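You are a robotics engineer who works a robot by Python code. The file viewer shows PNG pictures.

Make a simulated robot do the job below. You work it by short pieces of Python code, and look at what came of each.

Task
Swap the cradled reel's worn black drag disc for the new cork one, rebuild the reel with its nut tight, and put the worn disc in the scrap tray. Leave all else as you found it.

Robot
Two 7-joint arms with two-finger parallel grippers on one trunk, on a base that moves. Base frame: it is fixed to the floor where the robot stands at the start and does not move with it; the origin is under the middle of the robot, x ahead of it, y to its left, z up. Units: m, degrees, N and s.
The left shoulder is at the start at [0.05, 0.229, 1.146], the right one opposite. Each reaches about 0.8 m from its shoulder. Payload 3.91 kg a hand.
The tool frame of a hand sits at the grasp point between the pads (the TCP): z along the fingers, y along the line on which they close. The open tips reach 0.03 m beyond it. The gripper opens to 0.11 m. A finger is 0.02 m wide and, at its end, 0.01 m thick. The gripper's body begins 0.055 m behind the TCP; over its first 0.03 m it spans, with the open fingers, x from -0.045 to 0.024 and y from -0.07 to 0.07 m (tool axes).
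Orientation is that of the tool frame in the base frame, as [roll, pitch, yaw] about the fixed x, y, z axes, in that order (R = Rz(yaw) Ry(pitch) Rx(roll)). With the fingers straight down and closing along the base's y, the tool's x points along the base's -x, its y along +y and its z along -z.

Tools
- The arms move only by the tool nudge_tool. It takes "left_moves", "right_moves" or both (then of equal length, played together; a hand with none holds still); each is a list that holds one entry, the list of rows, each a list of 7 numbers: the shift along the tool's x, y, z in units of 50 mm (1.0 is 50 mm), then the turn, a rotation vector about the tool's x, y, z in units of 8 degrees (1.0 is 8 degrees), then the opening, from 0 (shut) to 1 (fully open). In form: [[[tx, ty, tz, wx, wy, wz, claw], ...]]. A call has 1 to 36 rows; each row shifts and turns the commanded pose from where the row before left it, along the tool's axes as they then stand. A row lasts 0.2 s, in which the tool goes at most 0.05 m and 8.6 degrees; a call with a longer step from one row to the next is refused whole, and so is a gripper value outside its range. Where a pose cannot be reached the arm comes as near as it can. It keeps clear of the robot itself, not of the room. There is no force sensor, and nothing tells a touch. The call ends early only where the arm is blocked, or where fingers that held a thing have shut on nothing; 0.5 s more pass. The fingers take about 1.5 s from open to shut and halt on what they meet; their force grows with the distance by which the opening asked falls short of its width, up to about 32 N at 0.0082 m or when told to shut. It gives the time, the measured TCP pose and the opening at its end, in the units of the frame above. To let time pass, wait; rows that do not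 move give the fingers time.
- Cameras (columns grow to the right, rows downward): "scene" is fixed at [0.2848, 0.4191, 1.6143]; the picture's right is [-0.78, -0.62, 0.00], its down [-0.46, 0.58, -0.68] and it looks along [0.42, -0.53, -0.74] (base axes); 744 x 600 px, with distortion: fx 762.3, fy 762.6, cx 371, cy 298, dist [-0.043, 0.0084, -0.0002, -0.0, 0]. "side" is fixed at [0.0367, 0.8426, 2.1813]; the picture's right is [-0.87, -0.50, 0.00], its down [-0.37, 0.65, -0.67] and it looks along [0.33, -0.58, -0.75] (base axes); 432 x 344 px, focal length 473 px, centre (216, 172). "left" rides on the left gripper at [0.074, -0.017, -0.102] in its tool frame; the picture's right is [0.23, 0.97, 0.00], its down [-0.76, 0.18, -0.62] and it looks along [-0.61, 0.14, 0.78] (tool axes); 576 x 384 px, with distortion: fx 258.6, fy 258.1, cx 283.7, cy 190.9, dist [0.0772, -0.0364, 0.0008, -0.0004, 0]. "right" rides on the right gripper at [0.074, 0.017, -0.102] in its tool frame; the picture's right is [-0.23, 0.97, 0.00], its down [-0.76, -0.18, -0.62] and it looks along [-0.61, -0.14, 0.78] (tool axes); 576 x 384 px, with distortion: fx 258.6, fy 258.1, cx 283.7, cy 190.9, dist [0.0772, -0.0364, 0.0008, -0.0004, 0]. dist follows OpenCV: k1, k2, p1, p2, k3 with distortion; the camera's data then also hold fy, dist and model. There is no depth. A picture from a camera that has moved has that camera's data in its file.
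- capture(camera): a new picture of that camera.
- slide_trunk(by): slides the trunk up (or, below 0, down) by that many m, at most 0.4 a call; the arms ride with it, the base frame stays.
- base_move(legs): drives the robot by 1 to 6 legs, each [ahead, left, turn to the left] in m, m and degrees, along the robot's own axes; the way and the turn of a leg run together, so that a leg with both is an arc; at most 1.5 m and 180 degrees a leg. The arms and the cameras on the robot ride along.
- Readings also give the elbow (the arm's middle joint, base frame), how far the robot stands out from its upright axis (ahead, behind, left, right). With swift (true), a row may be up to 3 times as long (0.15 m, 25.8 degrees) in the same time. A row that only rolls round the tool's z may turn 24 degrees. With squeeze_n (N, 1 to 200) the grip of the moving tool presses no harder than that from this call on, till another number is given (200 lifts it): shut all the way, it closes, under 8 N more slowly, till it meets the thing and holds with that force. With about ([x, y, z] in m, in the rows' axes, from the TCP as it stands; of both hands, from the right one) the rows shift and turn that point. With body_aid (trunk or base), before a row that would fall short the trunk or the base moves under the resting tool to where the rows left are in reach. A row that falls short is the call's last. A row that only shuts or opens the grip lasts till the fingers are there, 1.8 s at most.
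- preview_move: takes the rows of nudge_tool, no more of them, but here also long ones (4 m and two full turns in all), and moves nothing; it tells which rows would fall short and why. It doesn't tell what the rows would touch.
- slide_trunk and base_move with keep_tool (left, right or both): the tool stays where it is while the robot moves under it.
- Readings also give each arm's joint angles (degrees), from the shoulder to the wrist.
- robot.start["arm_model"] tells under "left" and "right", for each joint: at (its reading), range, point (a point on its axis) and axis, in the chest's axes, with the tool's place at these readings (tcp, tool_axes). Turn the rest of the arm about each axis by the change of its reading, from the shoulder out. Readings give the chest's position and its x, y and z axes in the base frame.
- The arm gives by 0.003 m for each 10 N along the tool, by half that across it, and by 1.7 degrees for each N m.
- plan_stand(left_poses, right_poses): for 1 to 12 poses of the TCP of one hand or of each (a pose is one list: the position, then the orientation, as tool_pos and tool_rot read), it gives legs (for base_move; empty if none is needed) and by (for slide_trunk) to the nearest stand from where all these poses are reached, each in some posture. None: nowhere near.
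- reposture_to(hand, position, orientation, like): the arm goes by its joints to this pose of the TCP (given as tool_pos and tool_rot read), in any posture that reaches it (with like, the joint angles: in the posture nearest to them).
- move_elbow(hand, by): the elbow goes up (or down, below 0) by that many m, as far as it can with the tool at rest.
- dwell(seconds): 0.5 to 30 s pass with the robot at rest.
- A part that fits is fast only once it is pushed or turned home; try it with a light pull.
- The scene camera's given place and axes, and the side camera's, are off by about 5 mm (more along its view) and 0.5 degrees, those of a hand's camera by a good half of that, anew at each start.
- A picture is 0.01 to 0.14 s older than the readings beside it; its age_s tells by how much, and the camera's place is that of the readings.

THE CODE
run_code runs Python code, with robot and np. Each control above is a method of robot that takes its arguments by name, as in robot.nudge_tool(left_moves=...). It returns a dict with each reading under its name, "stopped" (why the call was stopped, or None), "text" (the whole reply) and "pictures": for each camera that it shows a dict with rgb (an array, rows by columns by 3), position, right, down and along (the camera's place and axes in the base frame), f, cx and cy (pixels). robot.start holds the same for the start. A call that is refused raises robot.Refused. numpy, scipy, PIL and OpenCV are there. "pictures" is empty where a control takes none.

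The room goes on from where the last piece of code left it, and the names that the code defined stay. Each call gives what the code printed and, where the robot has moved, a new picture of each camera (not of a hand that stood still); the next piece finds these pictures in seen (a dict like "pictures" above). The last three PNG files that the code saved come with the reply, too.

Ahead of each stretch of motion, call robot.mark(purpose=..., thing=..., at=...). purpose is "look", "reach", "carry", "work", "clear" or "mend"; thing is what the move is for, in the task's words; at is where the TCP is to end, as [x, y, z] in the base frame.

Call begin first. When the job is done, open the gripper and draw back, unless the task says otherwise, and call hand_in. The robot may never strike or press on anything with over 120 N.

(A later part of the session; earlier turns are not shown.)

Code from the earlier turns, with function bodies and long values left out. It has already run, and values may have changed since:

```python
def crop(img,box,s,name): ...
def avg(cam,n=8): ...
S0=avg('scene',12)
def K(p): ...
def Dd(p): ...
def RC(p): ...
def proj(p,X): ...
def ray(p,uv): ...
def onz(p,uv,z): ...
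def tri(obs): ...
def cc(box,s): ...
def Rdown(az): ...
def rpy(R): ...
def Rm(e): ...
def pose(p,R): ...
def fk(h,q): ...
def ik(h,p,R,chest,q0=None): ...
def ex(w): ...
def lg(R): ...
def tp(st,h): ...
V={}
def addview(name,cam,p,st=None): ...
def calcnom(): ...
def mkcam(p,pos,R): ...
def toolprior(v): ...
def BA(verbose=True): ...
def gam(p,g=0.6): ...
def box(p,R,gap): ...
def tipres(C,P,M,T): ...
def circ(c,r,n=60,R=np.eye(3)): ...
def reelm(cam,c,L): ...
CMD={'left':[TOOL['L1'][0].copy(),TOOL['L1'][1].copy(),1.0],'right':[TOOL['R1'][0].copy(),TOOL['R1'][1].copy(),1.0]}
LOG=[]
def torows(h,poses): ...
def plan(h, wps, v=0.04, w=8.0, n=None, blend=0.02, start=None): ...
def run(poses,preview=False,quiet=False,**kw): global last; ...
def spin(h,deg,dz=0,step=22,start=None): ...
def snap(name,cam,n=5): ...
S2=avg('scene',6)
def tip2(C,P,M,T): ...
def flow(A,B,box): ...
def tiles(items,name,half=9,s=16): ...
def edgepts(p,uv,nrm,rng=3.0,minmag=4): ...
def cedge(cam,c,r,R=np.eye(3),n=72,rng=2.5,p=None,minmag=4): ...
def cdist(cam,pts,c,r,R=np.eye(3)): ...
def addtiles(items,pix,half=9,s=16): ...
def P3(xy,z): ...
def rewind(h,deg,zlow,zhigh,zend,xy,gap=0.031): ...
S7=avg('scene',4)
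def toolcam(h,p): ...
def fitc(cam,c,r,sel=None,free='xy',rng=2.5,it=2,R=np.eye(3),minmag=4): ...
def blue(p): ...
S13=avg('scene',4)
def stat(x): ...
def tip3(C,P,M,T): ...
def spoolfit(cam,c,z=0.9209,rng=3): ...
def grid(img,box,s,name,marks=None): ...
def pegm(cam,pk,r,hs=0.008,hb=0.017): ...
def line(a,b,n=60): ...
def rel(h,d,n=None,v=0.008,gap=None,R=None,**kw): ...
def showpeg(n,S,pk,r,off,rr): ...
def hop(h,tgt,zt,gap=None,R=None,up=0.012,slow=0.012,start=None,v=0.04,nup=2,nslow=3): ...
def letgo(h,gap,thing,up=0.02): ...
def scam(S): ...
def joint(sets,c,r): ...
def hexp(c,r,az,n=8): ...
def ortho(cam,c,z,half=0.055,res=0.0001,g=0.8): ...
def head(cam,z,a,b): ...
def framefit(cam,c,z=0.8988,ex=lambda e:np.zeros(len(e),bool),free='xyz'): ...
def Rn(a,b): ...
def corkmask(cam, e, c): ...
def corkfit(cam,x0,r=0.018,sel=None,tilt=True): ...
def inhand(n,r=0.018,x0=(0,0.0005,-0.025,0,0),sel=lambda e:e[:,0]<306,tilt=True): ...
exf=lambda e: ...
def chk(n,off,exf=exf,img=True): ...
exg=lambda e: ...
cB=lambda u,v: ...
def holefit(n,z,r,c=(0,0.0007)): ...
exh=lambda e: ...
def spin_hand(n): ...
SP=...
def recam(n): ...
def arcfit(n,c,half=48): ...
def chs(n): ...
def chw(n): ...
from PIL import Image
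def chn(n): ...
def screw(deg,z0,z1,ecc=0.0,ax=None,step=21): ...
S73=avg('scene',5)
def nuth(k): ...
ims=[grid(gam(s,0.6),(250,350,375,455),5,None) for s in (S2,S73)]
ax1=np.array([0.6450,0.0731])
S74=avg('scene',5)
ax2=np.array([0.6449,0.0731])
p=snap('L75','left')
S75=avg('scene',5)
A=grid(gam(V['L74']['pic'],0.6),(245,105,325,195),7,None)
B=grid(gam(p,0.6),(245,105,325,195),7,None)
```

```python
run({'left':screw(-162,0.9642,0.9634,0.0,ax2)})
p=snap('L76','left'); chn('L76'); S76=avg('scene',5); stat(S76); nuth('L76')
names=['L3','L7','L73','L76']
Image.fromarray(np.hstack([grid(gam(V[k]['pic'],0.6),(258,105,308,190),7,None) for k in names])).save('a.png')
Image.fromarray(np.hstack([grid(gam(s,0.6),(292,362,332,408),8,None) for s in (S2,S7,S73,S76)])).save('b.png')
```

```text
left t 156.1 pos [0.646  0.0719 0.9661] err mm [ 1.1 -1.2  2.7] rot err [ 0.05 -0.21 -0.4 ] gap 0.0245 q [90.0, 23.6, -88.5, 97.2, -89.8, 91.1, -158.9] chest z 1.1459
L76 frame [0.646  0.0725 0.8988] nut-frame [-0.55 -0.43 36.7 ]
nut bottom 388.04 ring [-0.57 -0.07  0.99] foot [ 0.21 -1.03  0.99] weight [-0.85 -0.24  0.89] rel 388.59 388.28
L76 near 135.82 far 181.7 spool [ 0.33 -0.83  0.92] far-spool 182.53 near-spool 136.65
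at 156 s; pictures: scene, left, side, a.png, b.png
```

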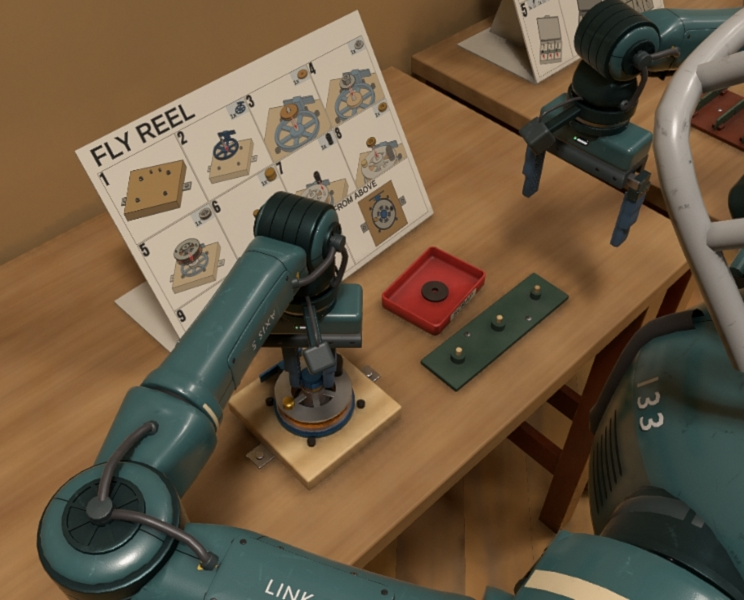

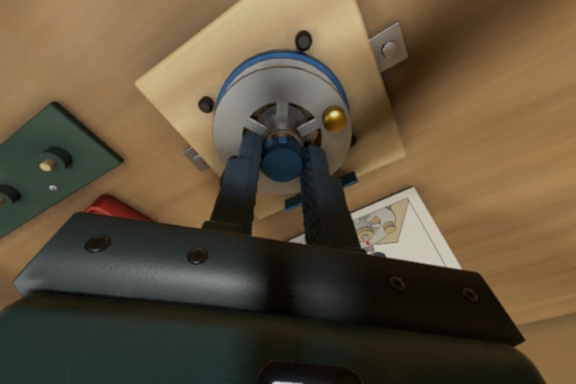

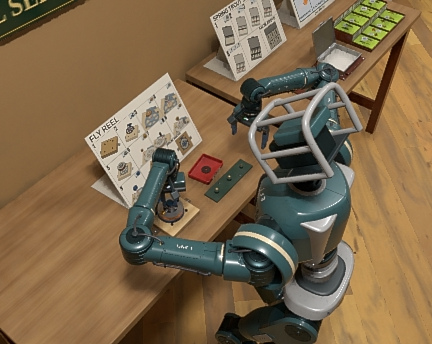

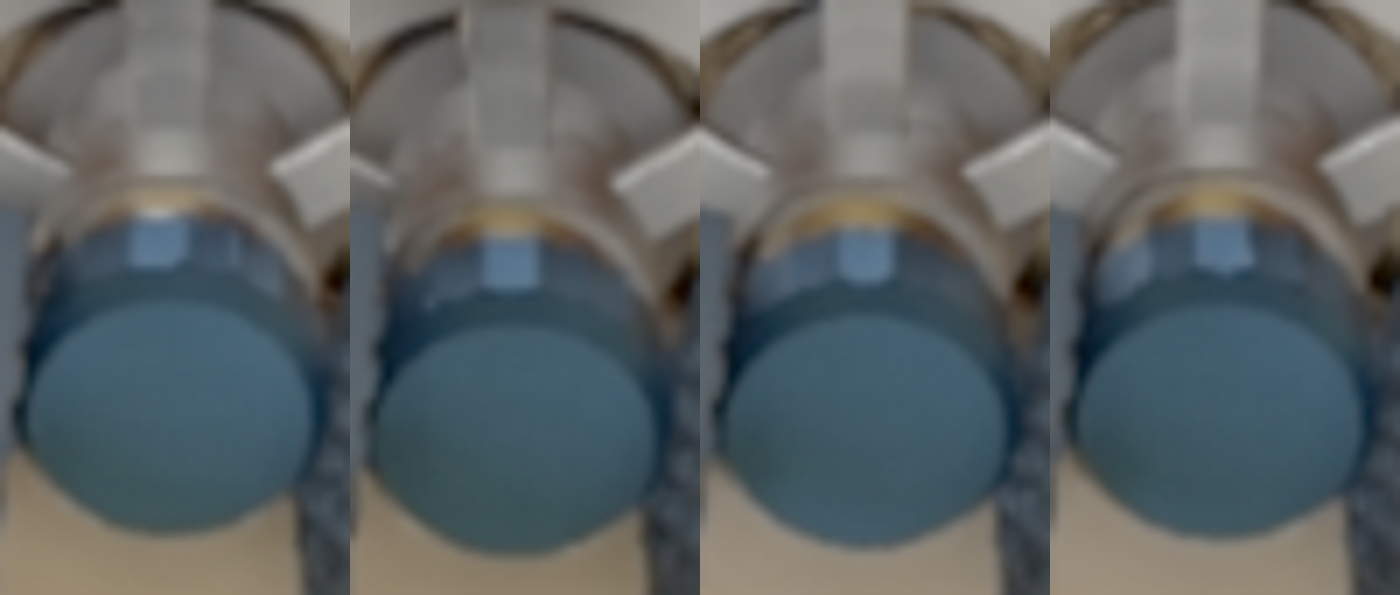

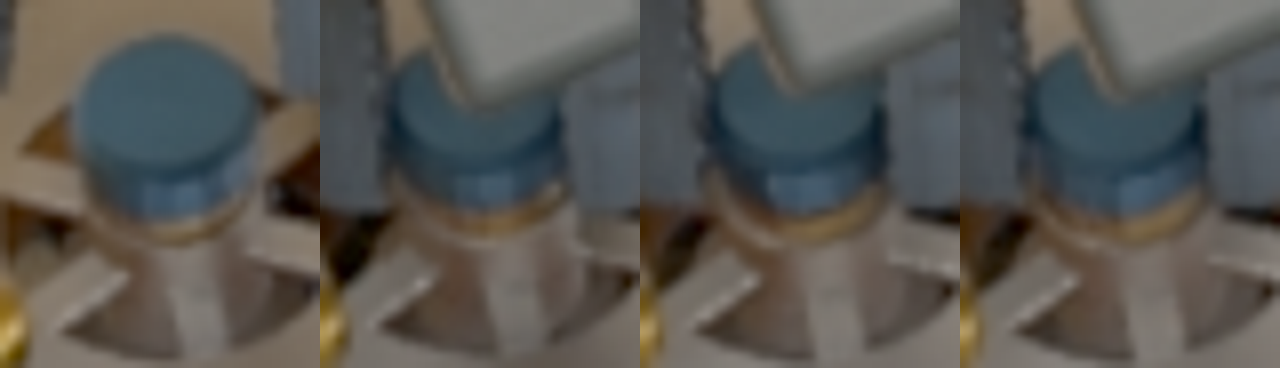

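```python
robot.mark(purpose="reach",thing="nut",at=[0.645,0.0731,0.966])
ax3=np.array([0.6452,0.0731])
run({'left':rewind('left',324,0.9655,0.982,0.9662,ax3)})
p=snap('L77','left'); chn('L77'); S77=avg('scene',8); stat(S77)
robot.mark(purpose="work",thing="nut",at=[0.645,0.0731,0.964])
run({'left':screw(-162,0.9650,0.9642,0.0,ax2)})
p=snap('L78','left'); chn('L78'); S78=avg('scene',8); stat(S78)
names=['L74','L77','L75','L78']
Image.fromarray(np.hstack([grid(gam(V[k]['pic'],0.6),(258,105,308,190),7,None) for k in names])).save('a.png')
Image.fromarray(np.hstack([grid(gam(s,0.6),(292,362,332,408),8,None) for s in (S74,S77,S75,S78)])).save('b.png')
```

```text
left t 160.7 pos [0.6454 0.0727 0.9658] err mm [ 0.2 -0.4 -0.4] rot err [ 0.15 -0.21 -0.2 ] gap 0.0241 q [94.9, 23.5, -94.5, 97.3, -85.9, 86.7, 165.3] chest z 1.1464
L77 frame [0.6453 0.0726 0.8988] nut-frame [-0.56 -0.07 37.38]
nut bottom 388.2 ring [-0.73  0.2   0.99] foot [-0.57  0.47  0.92] weight [-0.89 -0.06  0.96] rel 387.87 388.26
left t 162.9 pos [0.6454 0.0728 0.9657] err mm [ 0.5 -0.3  1.5] rot err [-0.09 -0.05 -0.2 ] gap 0.0238 q [92.9, 23.8, -91.9, 97.1, -87.2, 88.6, 3.1] chest z 1.145
L78 frame [0.6461 0.0732 0.8988] nut-frame [-1.28 -0.02 36.52]
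nut bottom 388.15 ring [-0.57 -0.1   0.99] foot [ 0.15 -1.04  0.99] weight [-0.72 -0.29  0.93] rel 388.72 388.44
at 163 s; pictures: scene, left, side, a.png, b.png
```

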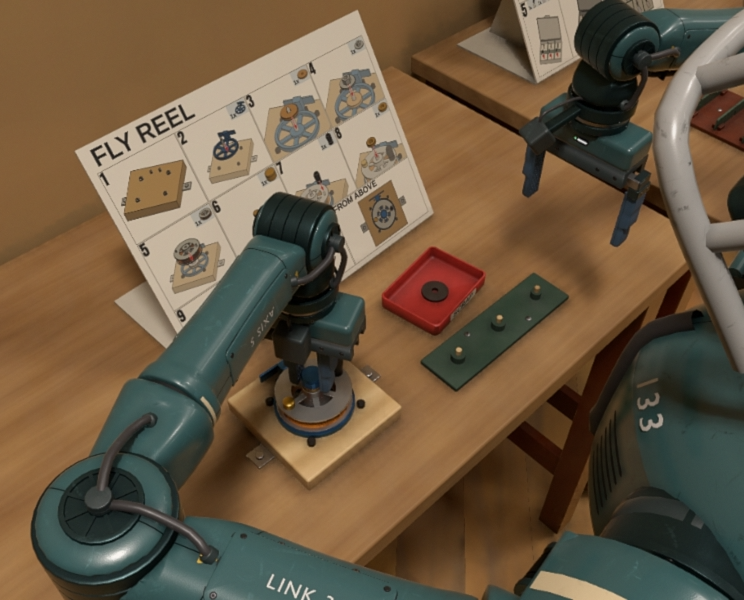

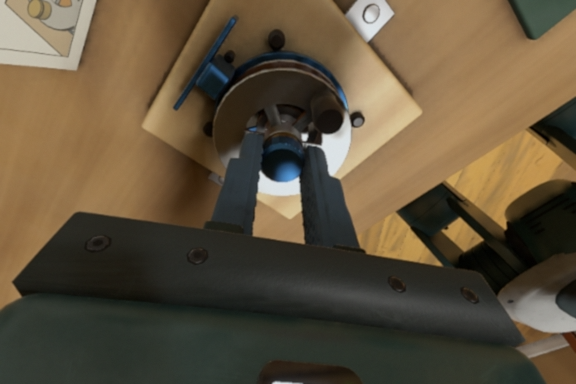

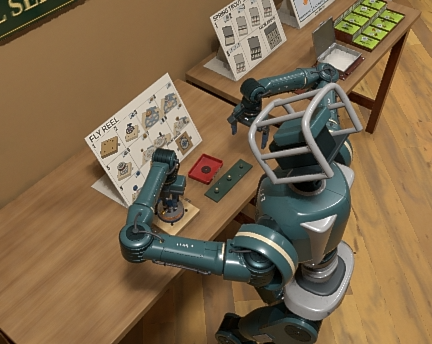

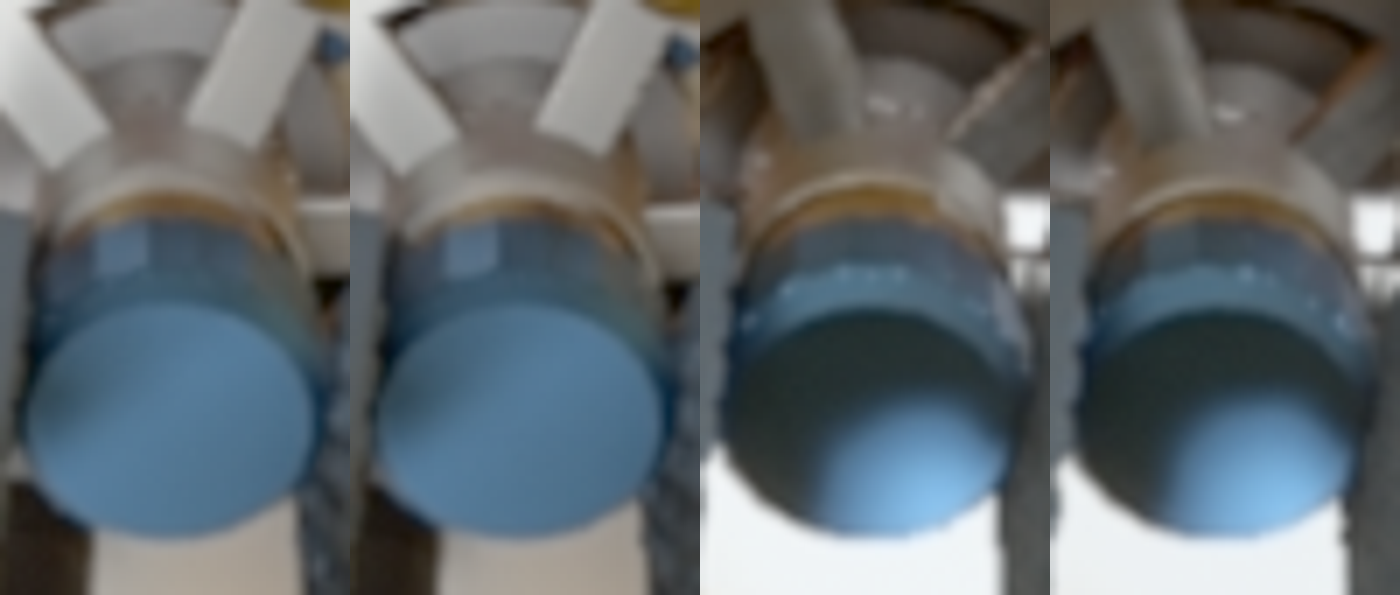

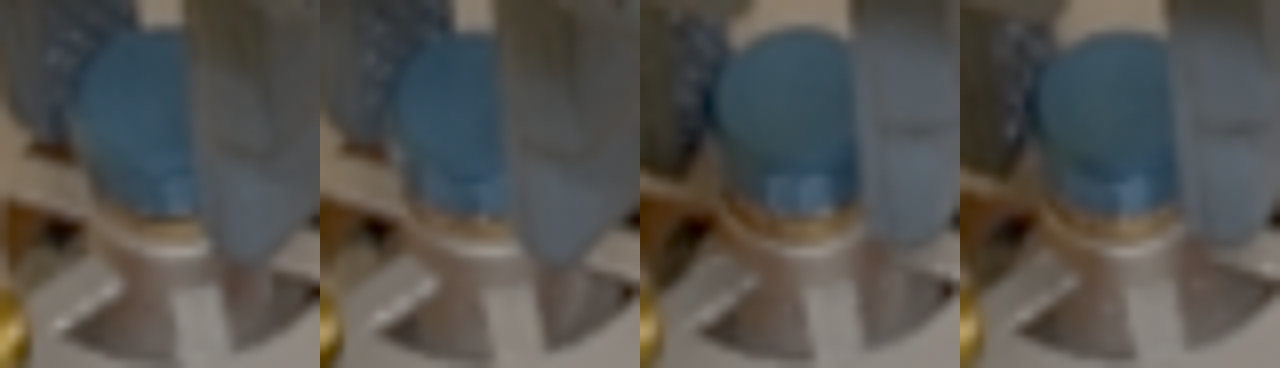

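```python
def topedge(s):
    f=s['f32']; c=f[360:374,310:315,0].mean(1); hi=c[2:4].mean(); lo=c[-4:].mean(); lev=(hi+lo)/2
    for y in range(3,len(c)-1):
        if (c[y]-lev)*(c[y+1]-lev)<=0: 
            e=360+y+(lev-c[y])/(c[y+1]-c[y]); fr=flow(S2,s,(285,430,340,440)); return round(e,2),round(e-fr[1],2)
for k in ['S0','S2','S14','S75','S78']: print(k,topedge(globals()[k]))
run({'left':screw(-162,0.9642,0.9638,0.0,ax2)})
p=snap('L79','left'); chn('L79'); S79=avg('scene',8); stat(S79); nuth('L79')
names=['L3','L73','L76','L79']
Image.fromarray(np.hstack([grid(gam(V[k]['pic'],0.6),(258,105,308,190),7,None) for k in names])).save('a.png')
Image.fromarray(np.hstack([grid(gam(s,0.6),(292,362,332,408),8,None) for s in (S2,S73,S76,S79)])).save('b.png')
```

```text
S0 (np.float64(365.92), np.float64(365.91))
S2 (np.float64(365.86), np.float64(365.86))
S14 (np.float64(363.78), np.float64(363.43))
S75 (np.float64(364.86), np.float64(364.84))
S78 (np.float64(365.41), np.float64(365.51))
left t 164.9 pos [0.6447 0.0733 0.9647] err mm [-0.2  0.2  0.9] rot err [ 0.21 -0.08 -0.3 ] gap 0.0237 q [90.8, 23.7, -89.6, 97.2, -89.0, 90.4, -158.8] chest z 1.1461
L79 frame [0.6449 0.0739 0.8988] nut-frame [-0.86 -0.23 35.9 ]
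nut bottom 388.69 ring [-0.51  0.42  0.99] foot [ 0.53 -0.66  0.99] weight [-0.52  0.26  0.93] rel 388.81 388.43
L79 near 136.21 far 181.88 spool [0.33 0.21 0.91] far-spool 181.67 near-spool 136.0
at 165 s; pictures: scene, left, side, a.png, b.png
```

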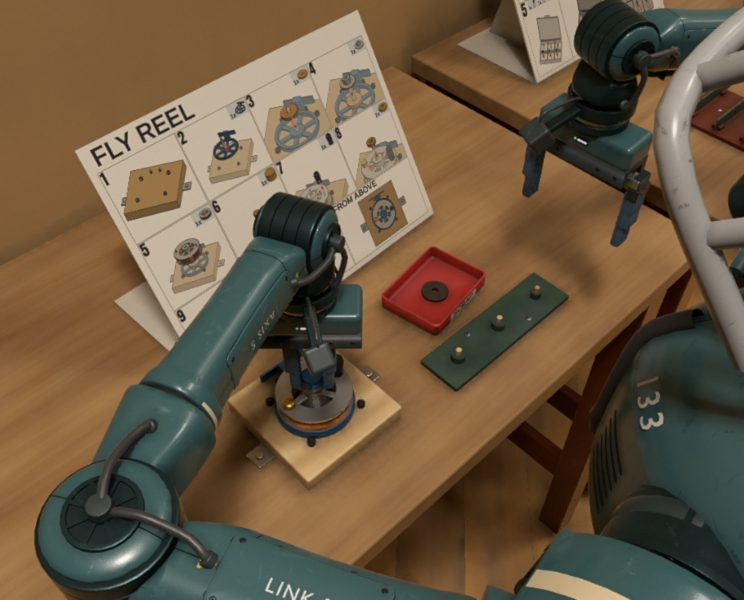

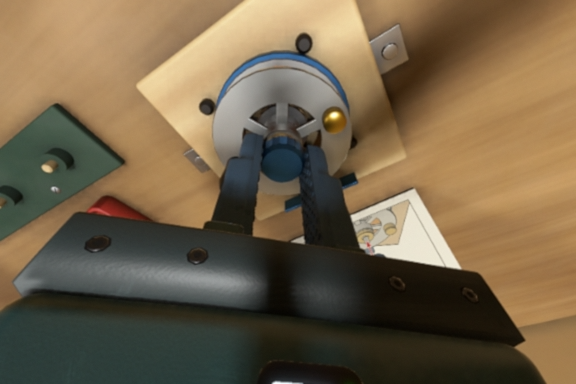

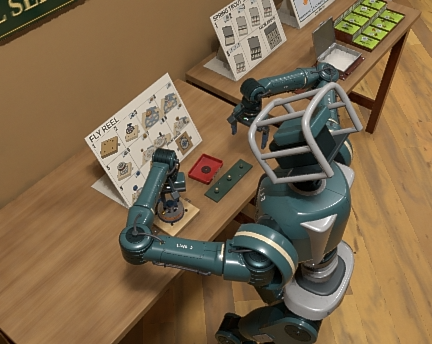

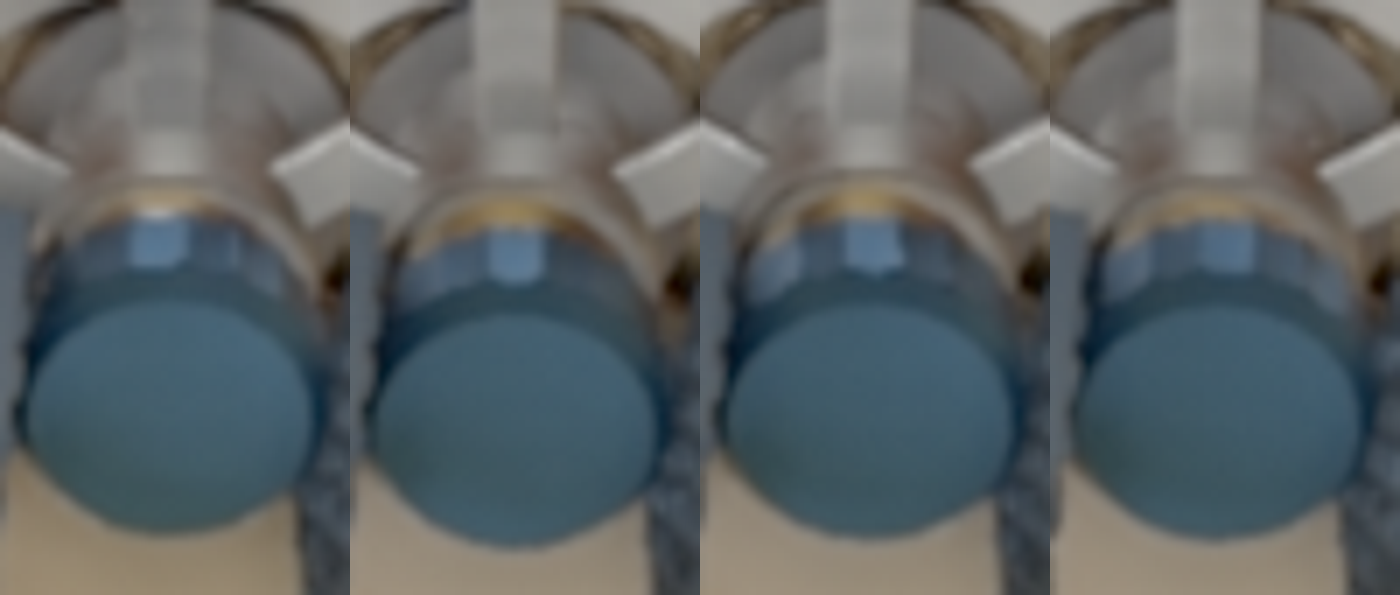

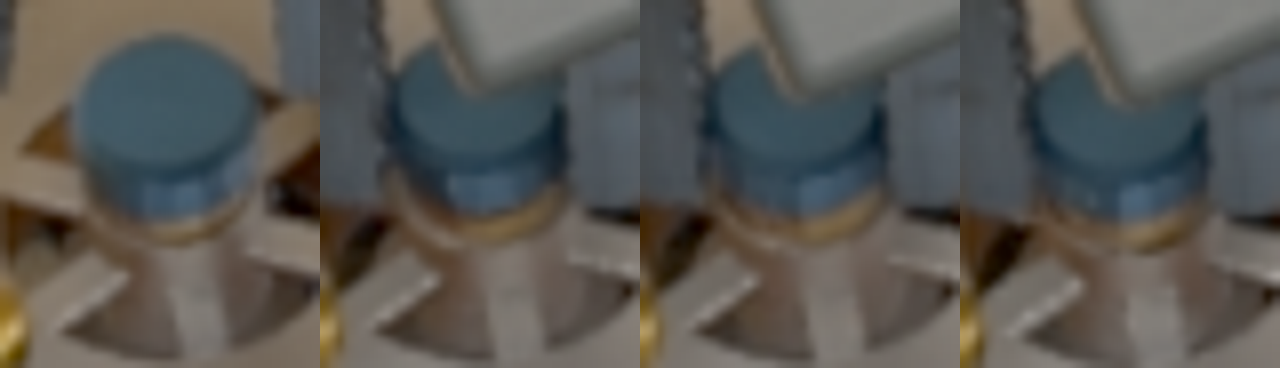

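```python
robot.mark(purpose="reach",thing="nut",at=[0.645,0.0731,0.965])
run({'left':rewind('left',324,0.9642,0.982,0.9650,ax3)})
p=snap('L80','left',8); chn('L80'); S80=avg('scene',8); stat(S80)
robot.mark(purpose="work",thing="nut",at=[0.645,0.0731,0.9638])
run({'left':screw(-124,0.9642,0.9637,0.0,ax2,step=16)})
p=snap('L81','left',8); chn('L81'); S81=avg('scene',8); stat(S81); print(topedge(S81))
names=['L79','L80','L81']
Image.fromarray(np.hstack([grid(gam(V[k]['pic'],0.6),(252,115,314,190),8,None) for k in names])).save('a.png')
Image.fromarray(np.hstack([grid(gam(s,0.6),(292,362,332,408),8,None) for s in (S2,S79,S80,S81)])).save('b.png')
```

```text
left t 169.5 pos [0.6448 0.0731 0.9649] err mm [-0.4  0.  -0.1] rot err [-0.14 -0.32 -0.2 ] gap 0.0237 q [98.6, 23.3, -99.2, 97.4, -82.9, 82.8, 165.0] chest z 1.146
L80 frame [0.6456 0.0723 0.8988] nut-frame [-0.55 -0.37 35.94]
nut bottom 388.9 ring [-0.72  0.2   0.99] foot [-0.87  1.37  0.84] weight [-1.43 -0.58  0.95] rel 388.11 389.48
left t 171.5 pos [0.6453 0.0736 0.963 ] err mm [ 0.4  0.5 -0.7] rot err [ 0.08 -0.16  0.5 ] gap 0.0245 q [95.2, 23.5, -95.1, 97.2, -85.7, 86.1, 41.9] chest z 1.1461
L81 frame [0.6446 0.0738 0.8988] nut-frame [ 0.31 -0.53 35.42]
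nut bottom 389.03 ring [-0.92  0.24  0.99] foot [-0.02 -1.05  0.99] weight [-1.95 -0.68  0.91] rel 389.44 389.71
(np.float64(366.87), np.float64(366.63))
at 172 s; pictures: scene, left, side, a.png, b.png
```

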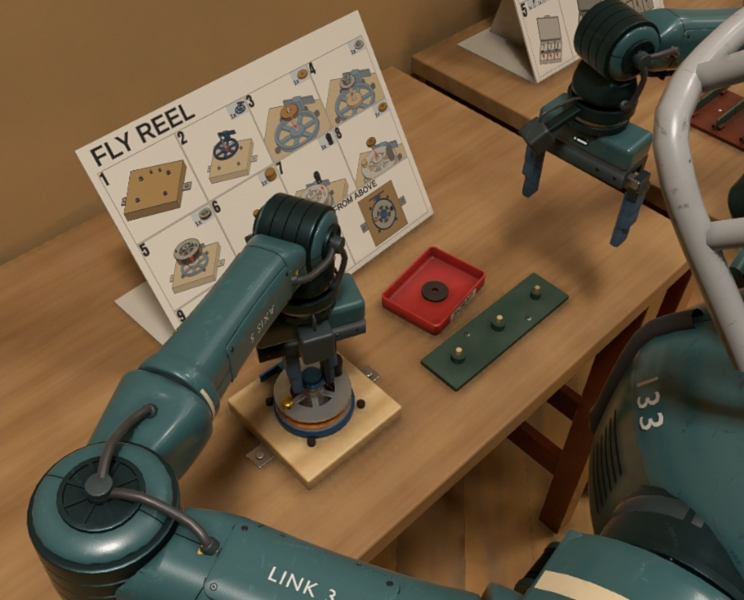

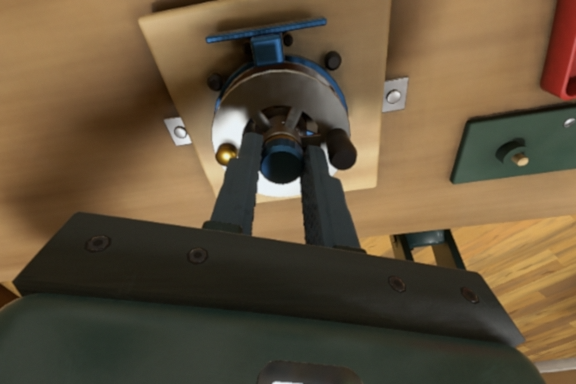

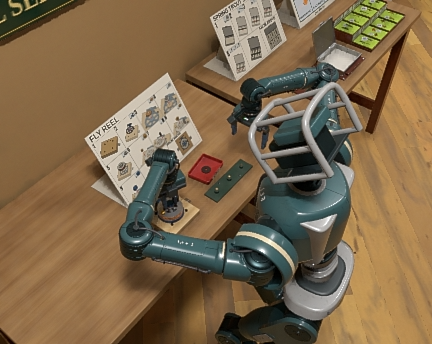

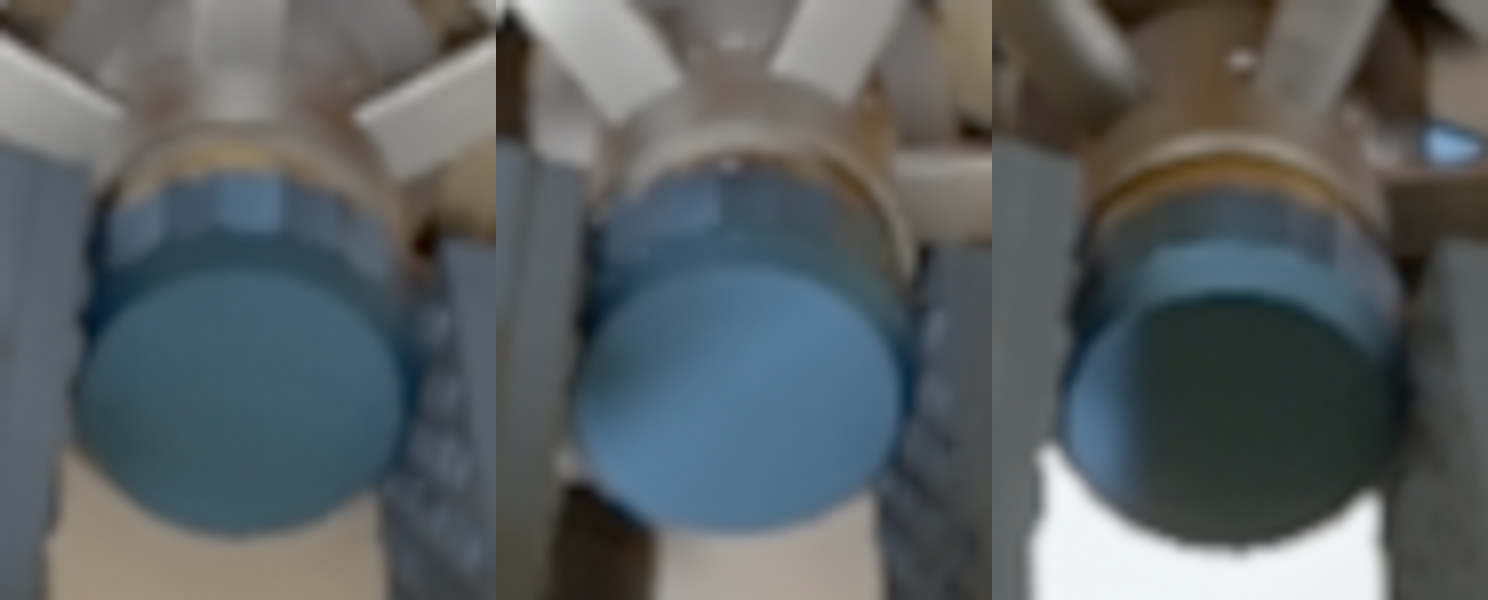

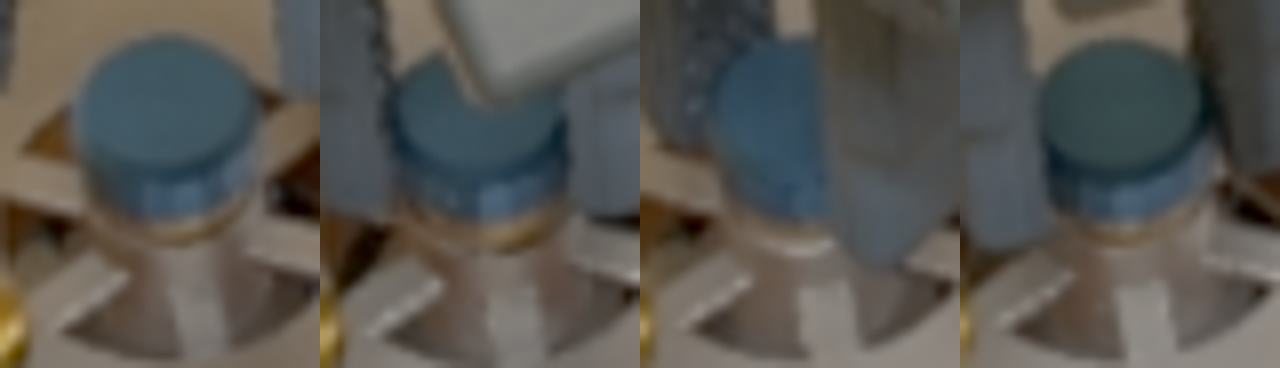

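```python
run({'left':screw(-12,0.9637,0.9636,0.0,ax2,step=4)})
p=snap('L82','left',8); chn('L82'); S82=avg('scene',12); stat(S82); print(topedge(S82))
names=['L81','L82']
Image.fromarray(np.hstack([grid(gam(V[k]['pic'],0.5),(252,115,314,190),9,None) for k in names])).save('a.png')
Image.fromarray(np.hstack([grid(gam(s,0.6),(296,362,328,398),11,None) for s in (S0,S2,S81,S82)])).save('b.png')
```

```text
left t 172.7 pos [0.6452 0.0734 0.9629] err mm [ 0.3  0.3 -0.7] rot err [ 0.07 -0.39  0.1 ] gap 0.0246 q [94.8, 23.6, -94.7, 97.4, -86.1, 86.3, 29.5] chest z 1.1461
L82 frame [0.6456 0.0741 0.8988] nut-frame [-0.74 -1.16 34.92]
nut bottom 389.07 ring [-0.84  0.33  0.99] foot [-0.08 -0.95  0.99] weight [-1.91 -0.58  0.91] rel 389.38 389.65
(np.float64(366.72), np.float64(366.39))
at 173 s; pictures: scene, left, side, a.png, b.png
```

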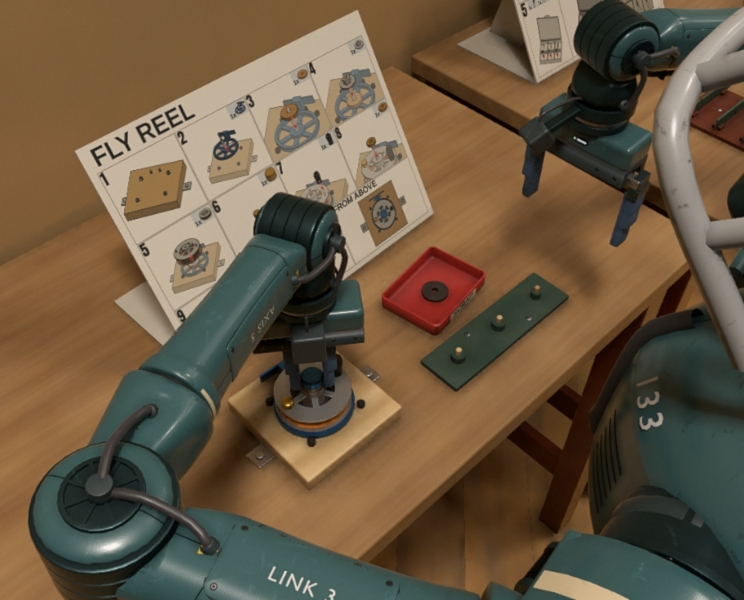

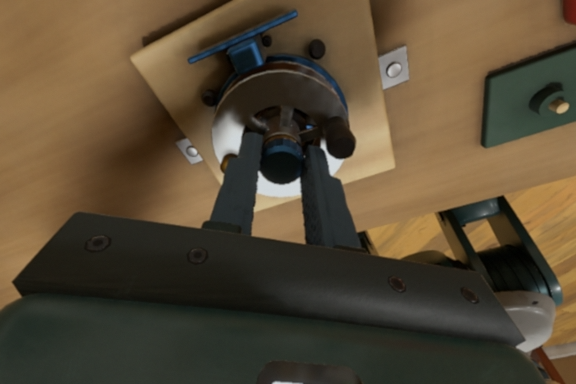

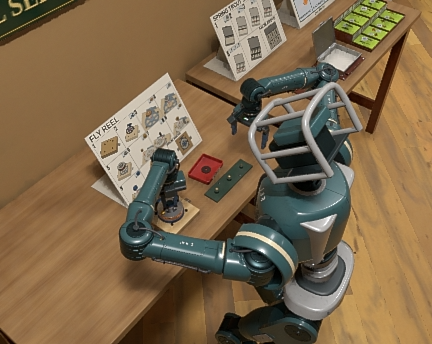

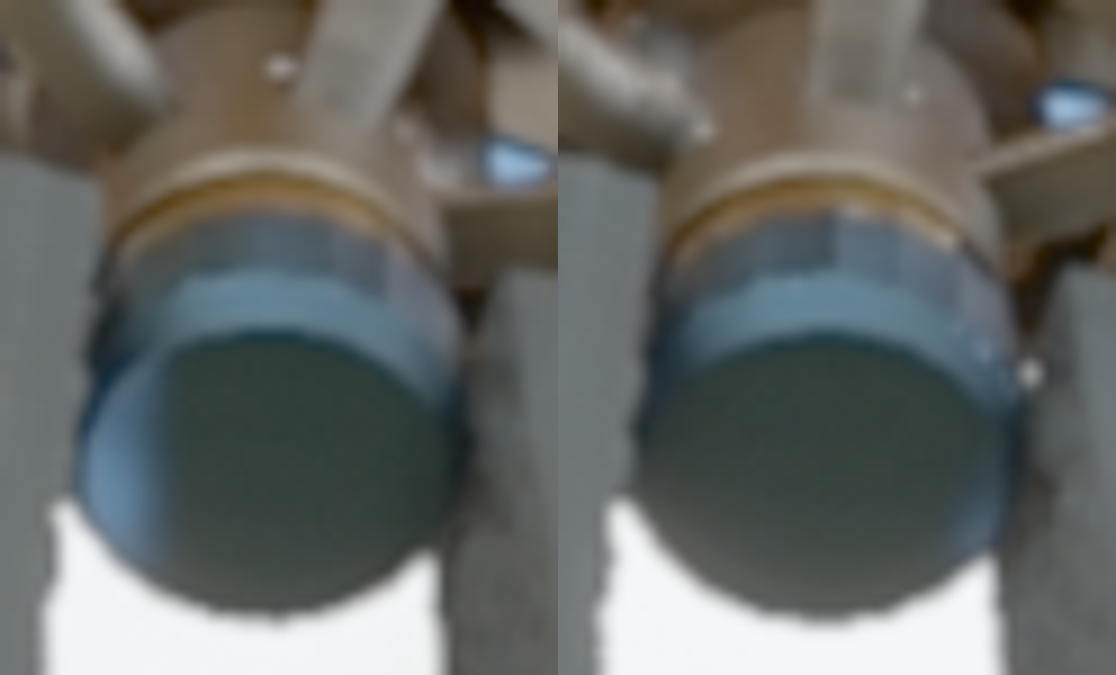

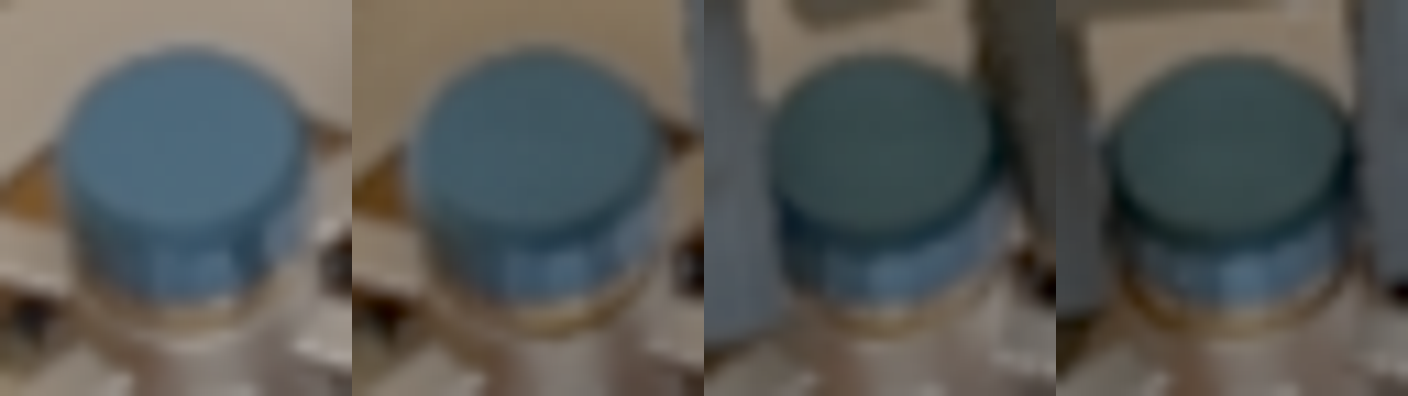

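```python
from scipy.ndimage import map_coordinates
def unroll(cam,c,r,a0,a1,z0,z1):
    A=np.radians(np.arange(a0,a1,0.2)); Z=np.linspace(z1,z0,70)
    X=np.stack([c[0]+r*np.cos(A)[None]+0*Z[:,None],c[1]+r*np.sin(A)[None]+0*Z[:,None],Z[:,None]+0*A[None]],-1)
    uv=proj(cam,X.reshape(-1,3)); f=cam['f32']
    return np.stack([map_coordinates(f[...,k],[uv[:,1],uv[:,0]],order=3).reshape(len(Z),len(A)) for k in range(3)],-1)
rows=[]
for k in ['L81','L82']:
    cam,t,R=recam(k); x,e,_,_=arcfit(k,SP)
    xx,ee,res=fitc(cam,[x[0],x[1],0.947],0.0115,free='xyr'); print(k,xx,res)
    u=unroll(cam,xx,0.012,-100,25,0.933,0.946); rows.append(np.clip(255*(np.clip(u,0,255)/110)**0.8,0,255))
im=np.vstack(rows).astype(np.uint8)
Image.fromarray(im).resize((im.shape[1]*2,im.shape[0]*2)).save('a.png')
for s in (S0,S2,S79,S81,S82): print(np.round(s['f32'][386:388,304:320,2].mean(0)).astype(int))
```

```text
L81 [0.6445 0.074  0.947  0.0108] 0.17679276089381527
L82 [0.6456 0.0737 0.947  0.0114] 0.24375704231015854
[23 28 34 40 45 52 64 66 66 69 73 73 70 56 40 34]
[18 20 25 31 34 42 54 55 55 58 65 65 63 53 43 40]
[26 32 32 36 43 38 37 43 63 70 70 63 52 46 42 34]
[14 18 22 33 37 39 44 57 65 66 64 59 57 54 51 49]
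[20 24 28 38 39 40 44 60 70 72 67 58 55 52 48 44]
at 173 s; pictures: a.png
```

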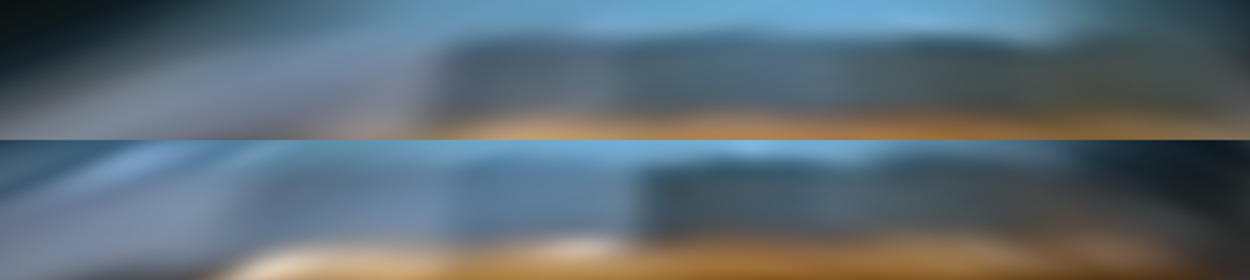

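```python
p0,R0,g0=CMD['left']
robot.mark(purpose="clear",thing="nut",at=[0.52,0.30,1.06])
a=[(p0,R0,0.0295/0.11)]
a+=[(P3(p0,0.970),R0,a[0][2]),(P3(p0,0.988),R0,a[0][2])]
a+=plan('left',[(P3(p0,1.025),None,None),([0.52,0.30,1.06],None,0.11)],v=0.04,blend=0.03,start=a[-1])
run({'left':a},preview=True)
run({'left':a})
SF=avg('scene',10); stat(SF); print(topedge(SF), topedge(S0))
Image.fromarray(np.hstack([grid(gam(s,0.7),(225,335,405,495),4,None) for s in (S0,SF)])).save('a.png')
Image.fromarray(np.hstack([np.clip(s['f32'],0,255).astype(np.uint8) for s in (S0,SF)])).save('b.png')
Image.fromarray(np.hstack([grid(gam(s,0.7),(375,235,575,395),4,None) for s in (S0,SF)])).save('c.png')
```

```text
every row is in reach
left t 175.7 pos [0.5206 0.3005 1.0593] err mm [ 0.6  0.5 -0.7] rot err [ 0.   -0.46  0.  ] gap 0.1101 q [108.2, 73.6, -86.9, 130.0, -72.6, 101.8, 14.5] chest z 1.1473
nut bottom 389.21 ring [-0.81  0.32  0.99] foot [ 0.17 -1.82  0.87] weight [-1.67 -0.74  0.91] rel 389.96 389.95
(np.float64(366.41), np.float64(366.09)) (np.float64(365.92), np.float64(365.91))
at 176 s; pictures: scene, left, side, a.png, b.png, c.png
```

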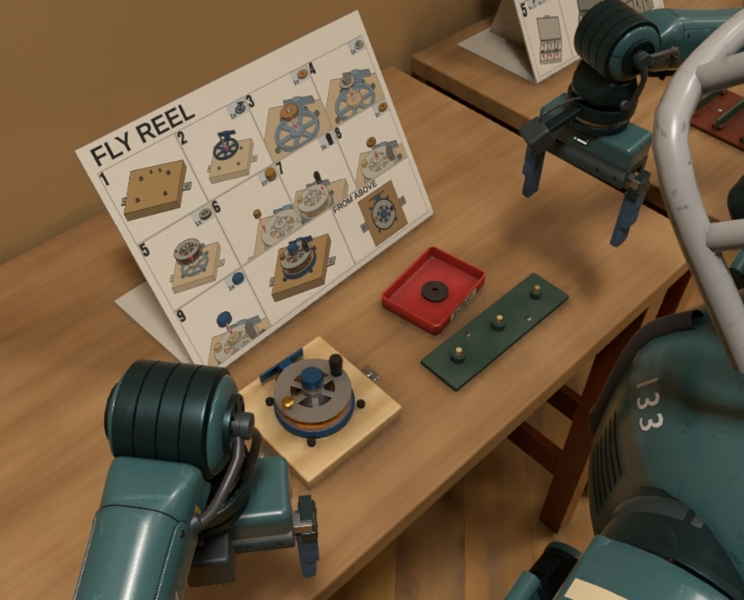

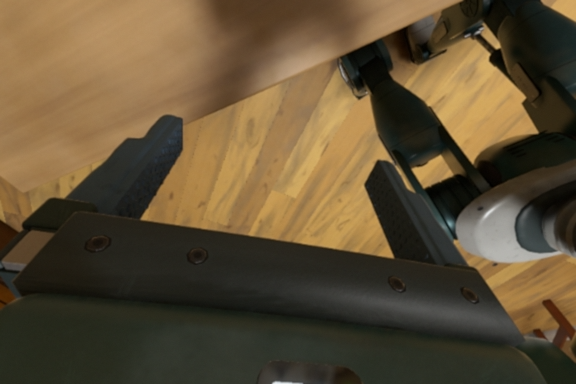

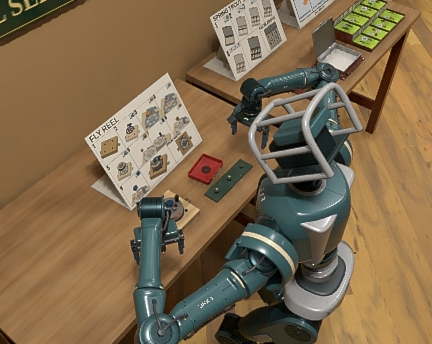

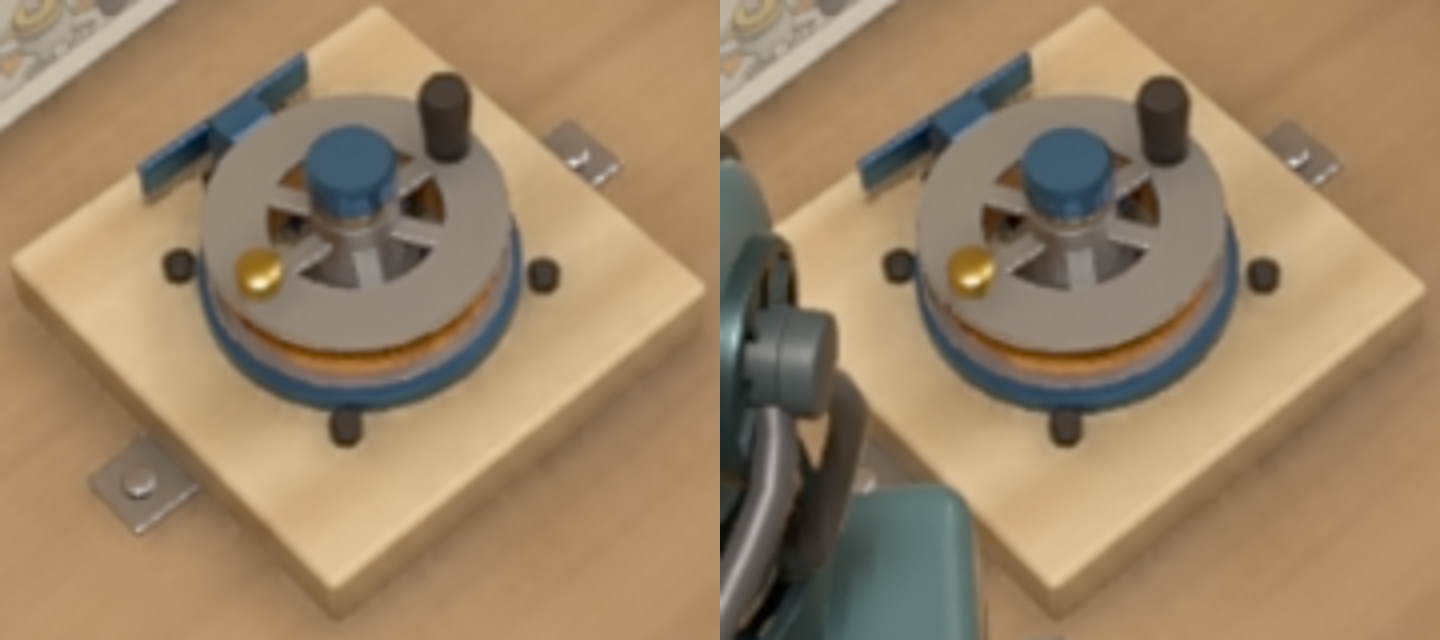

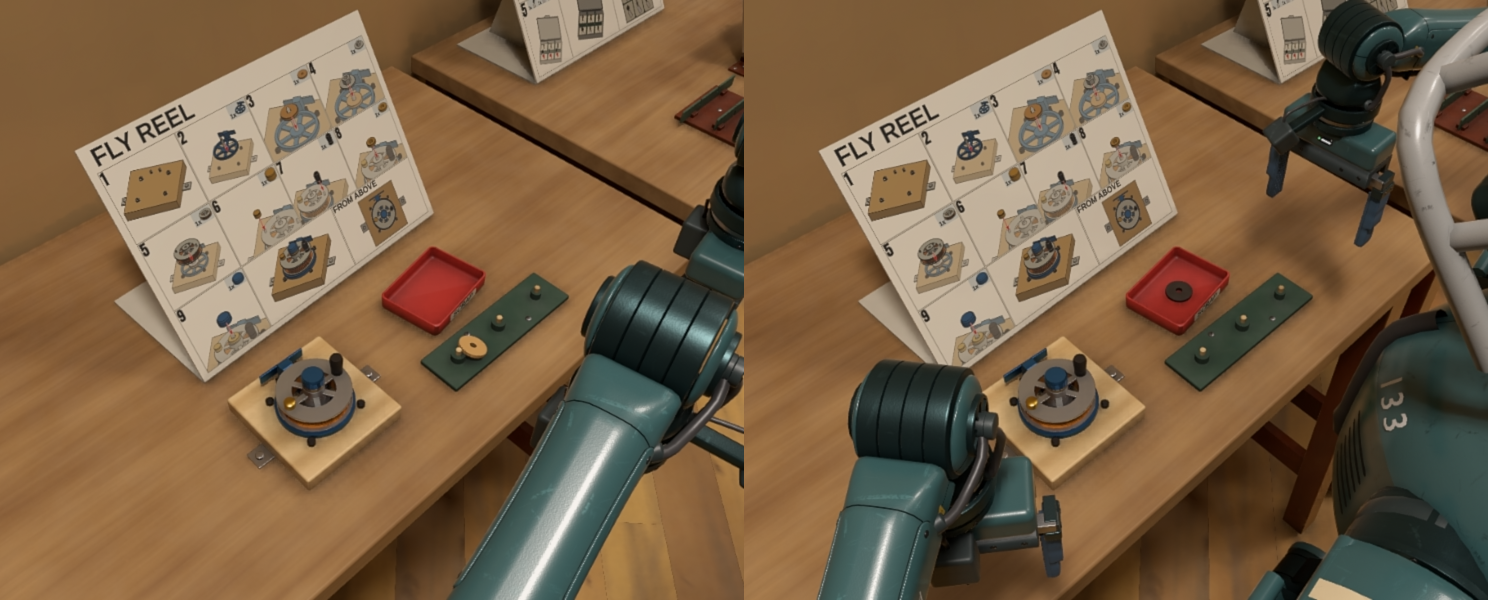

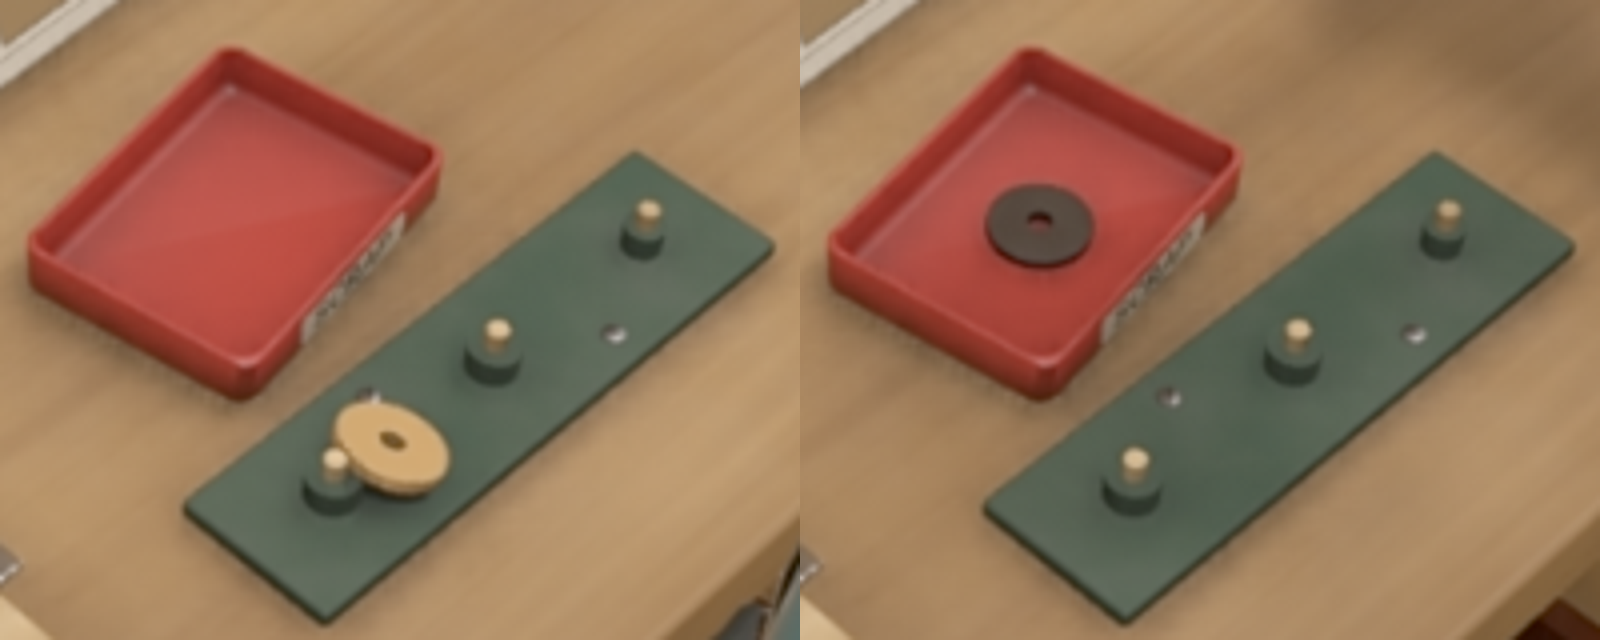

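Request:
hand_in()

```text
Handed in.
```

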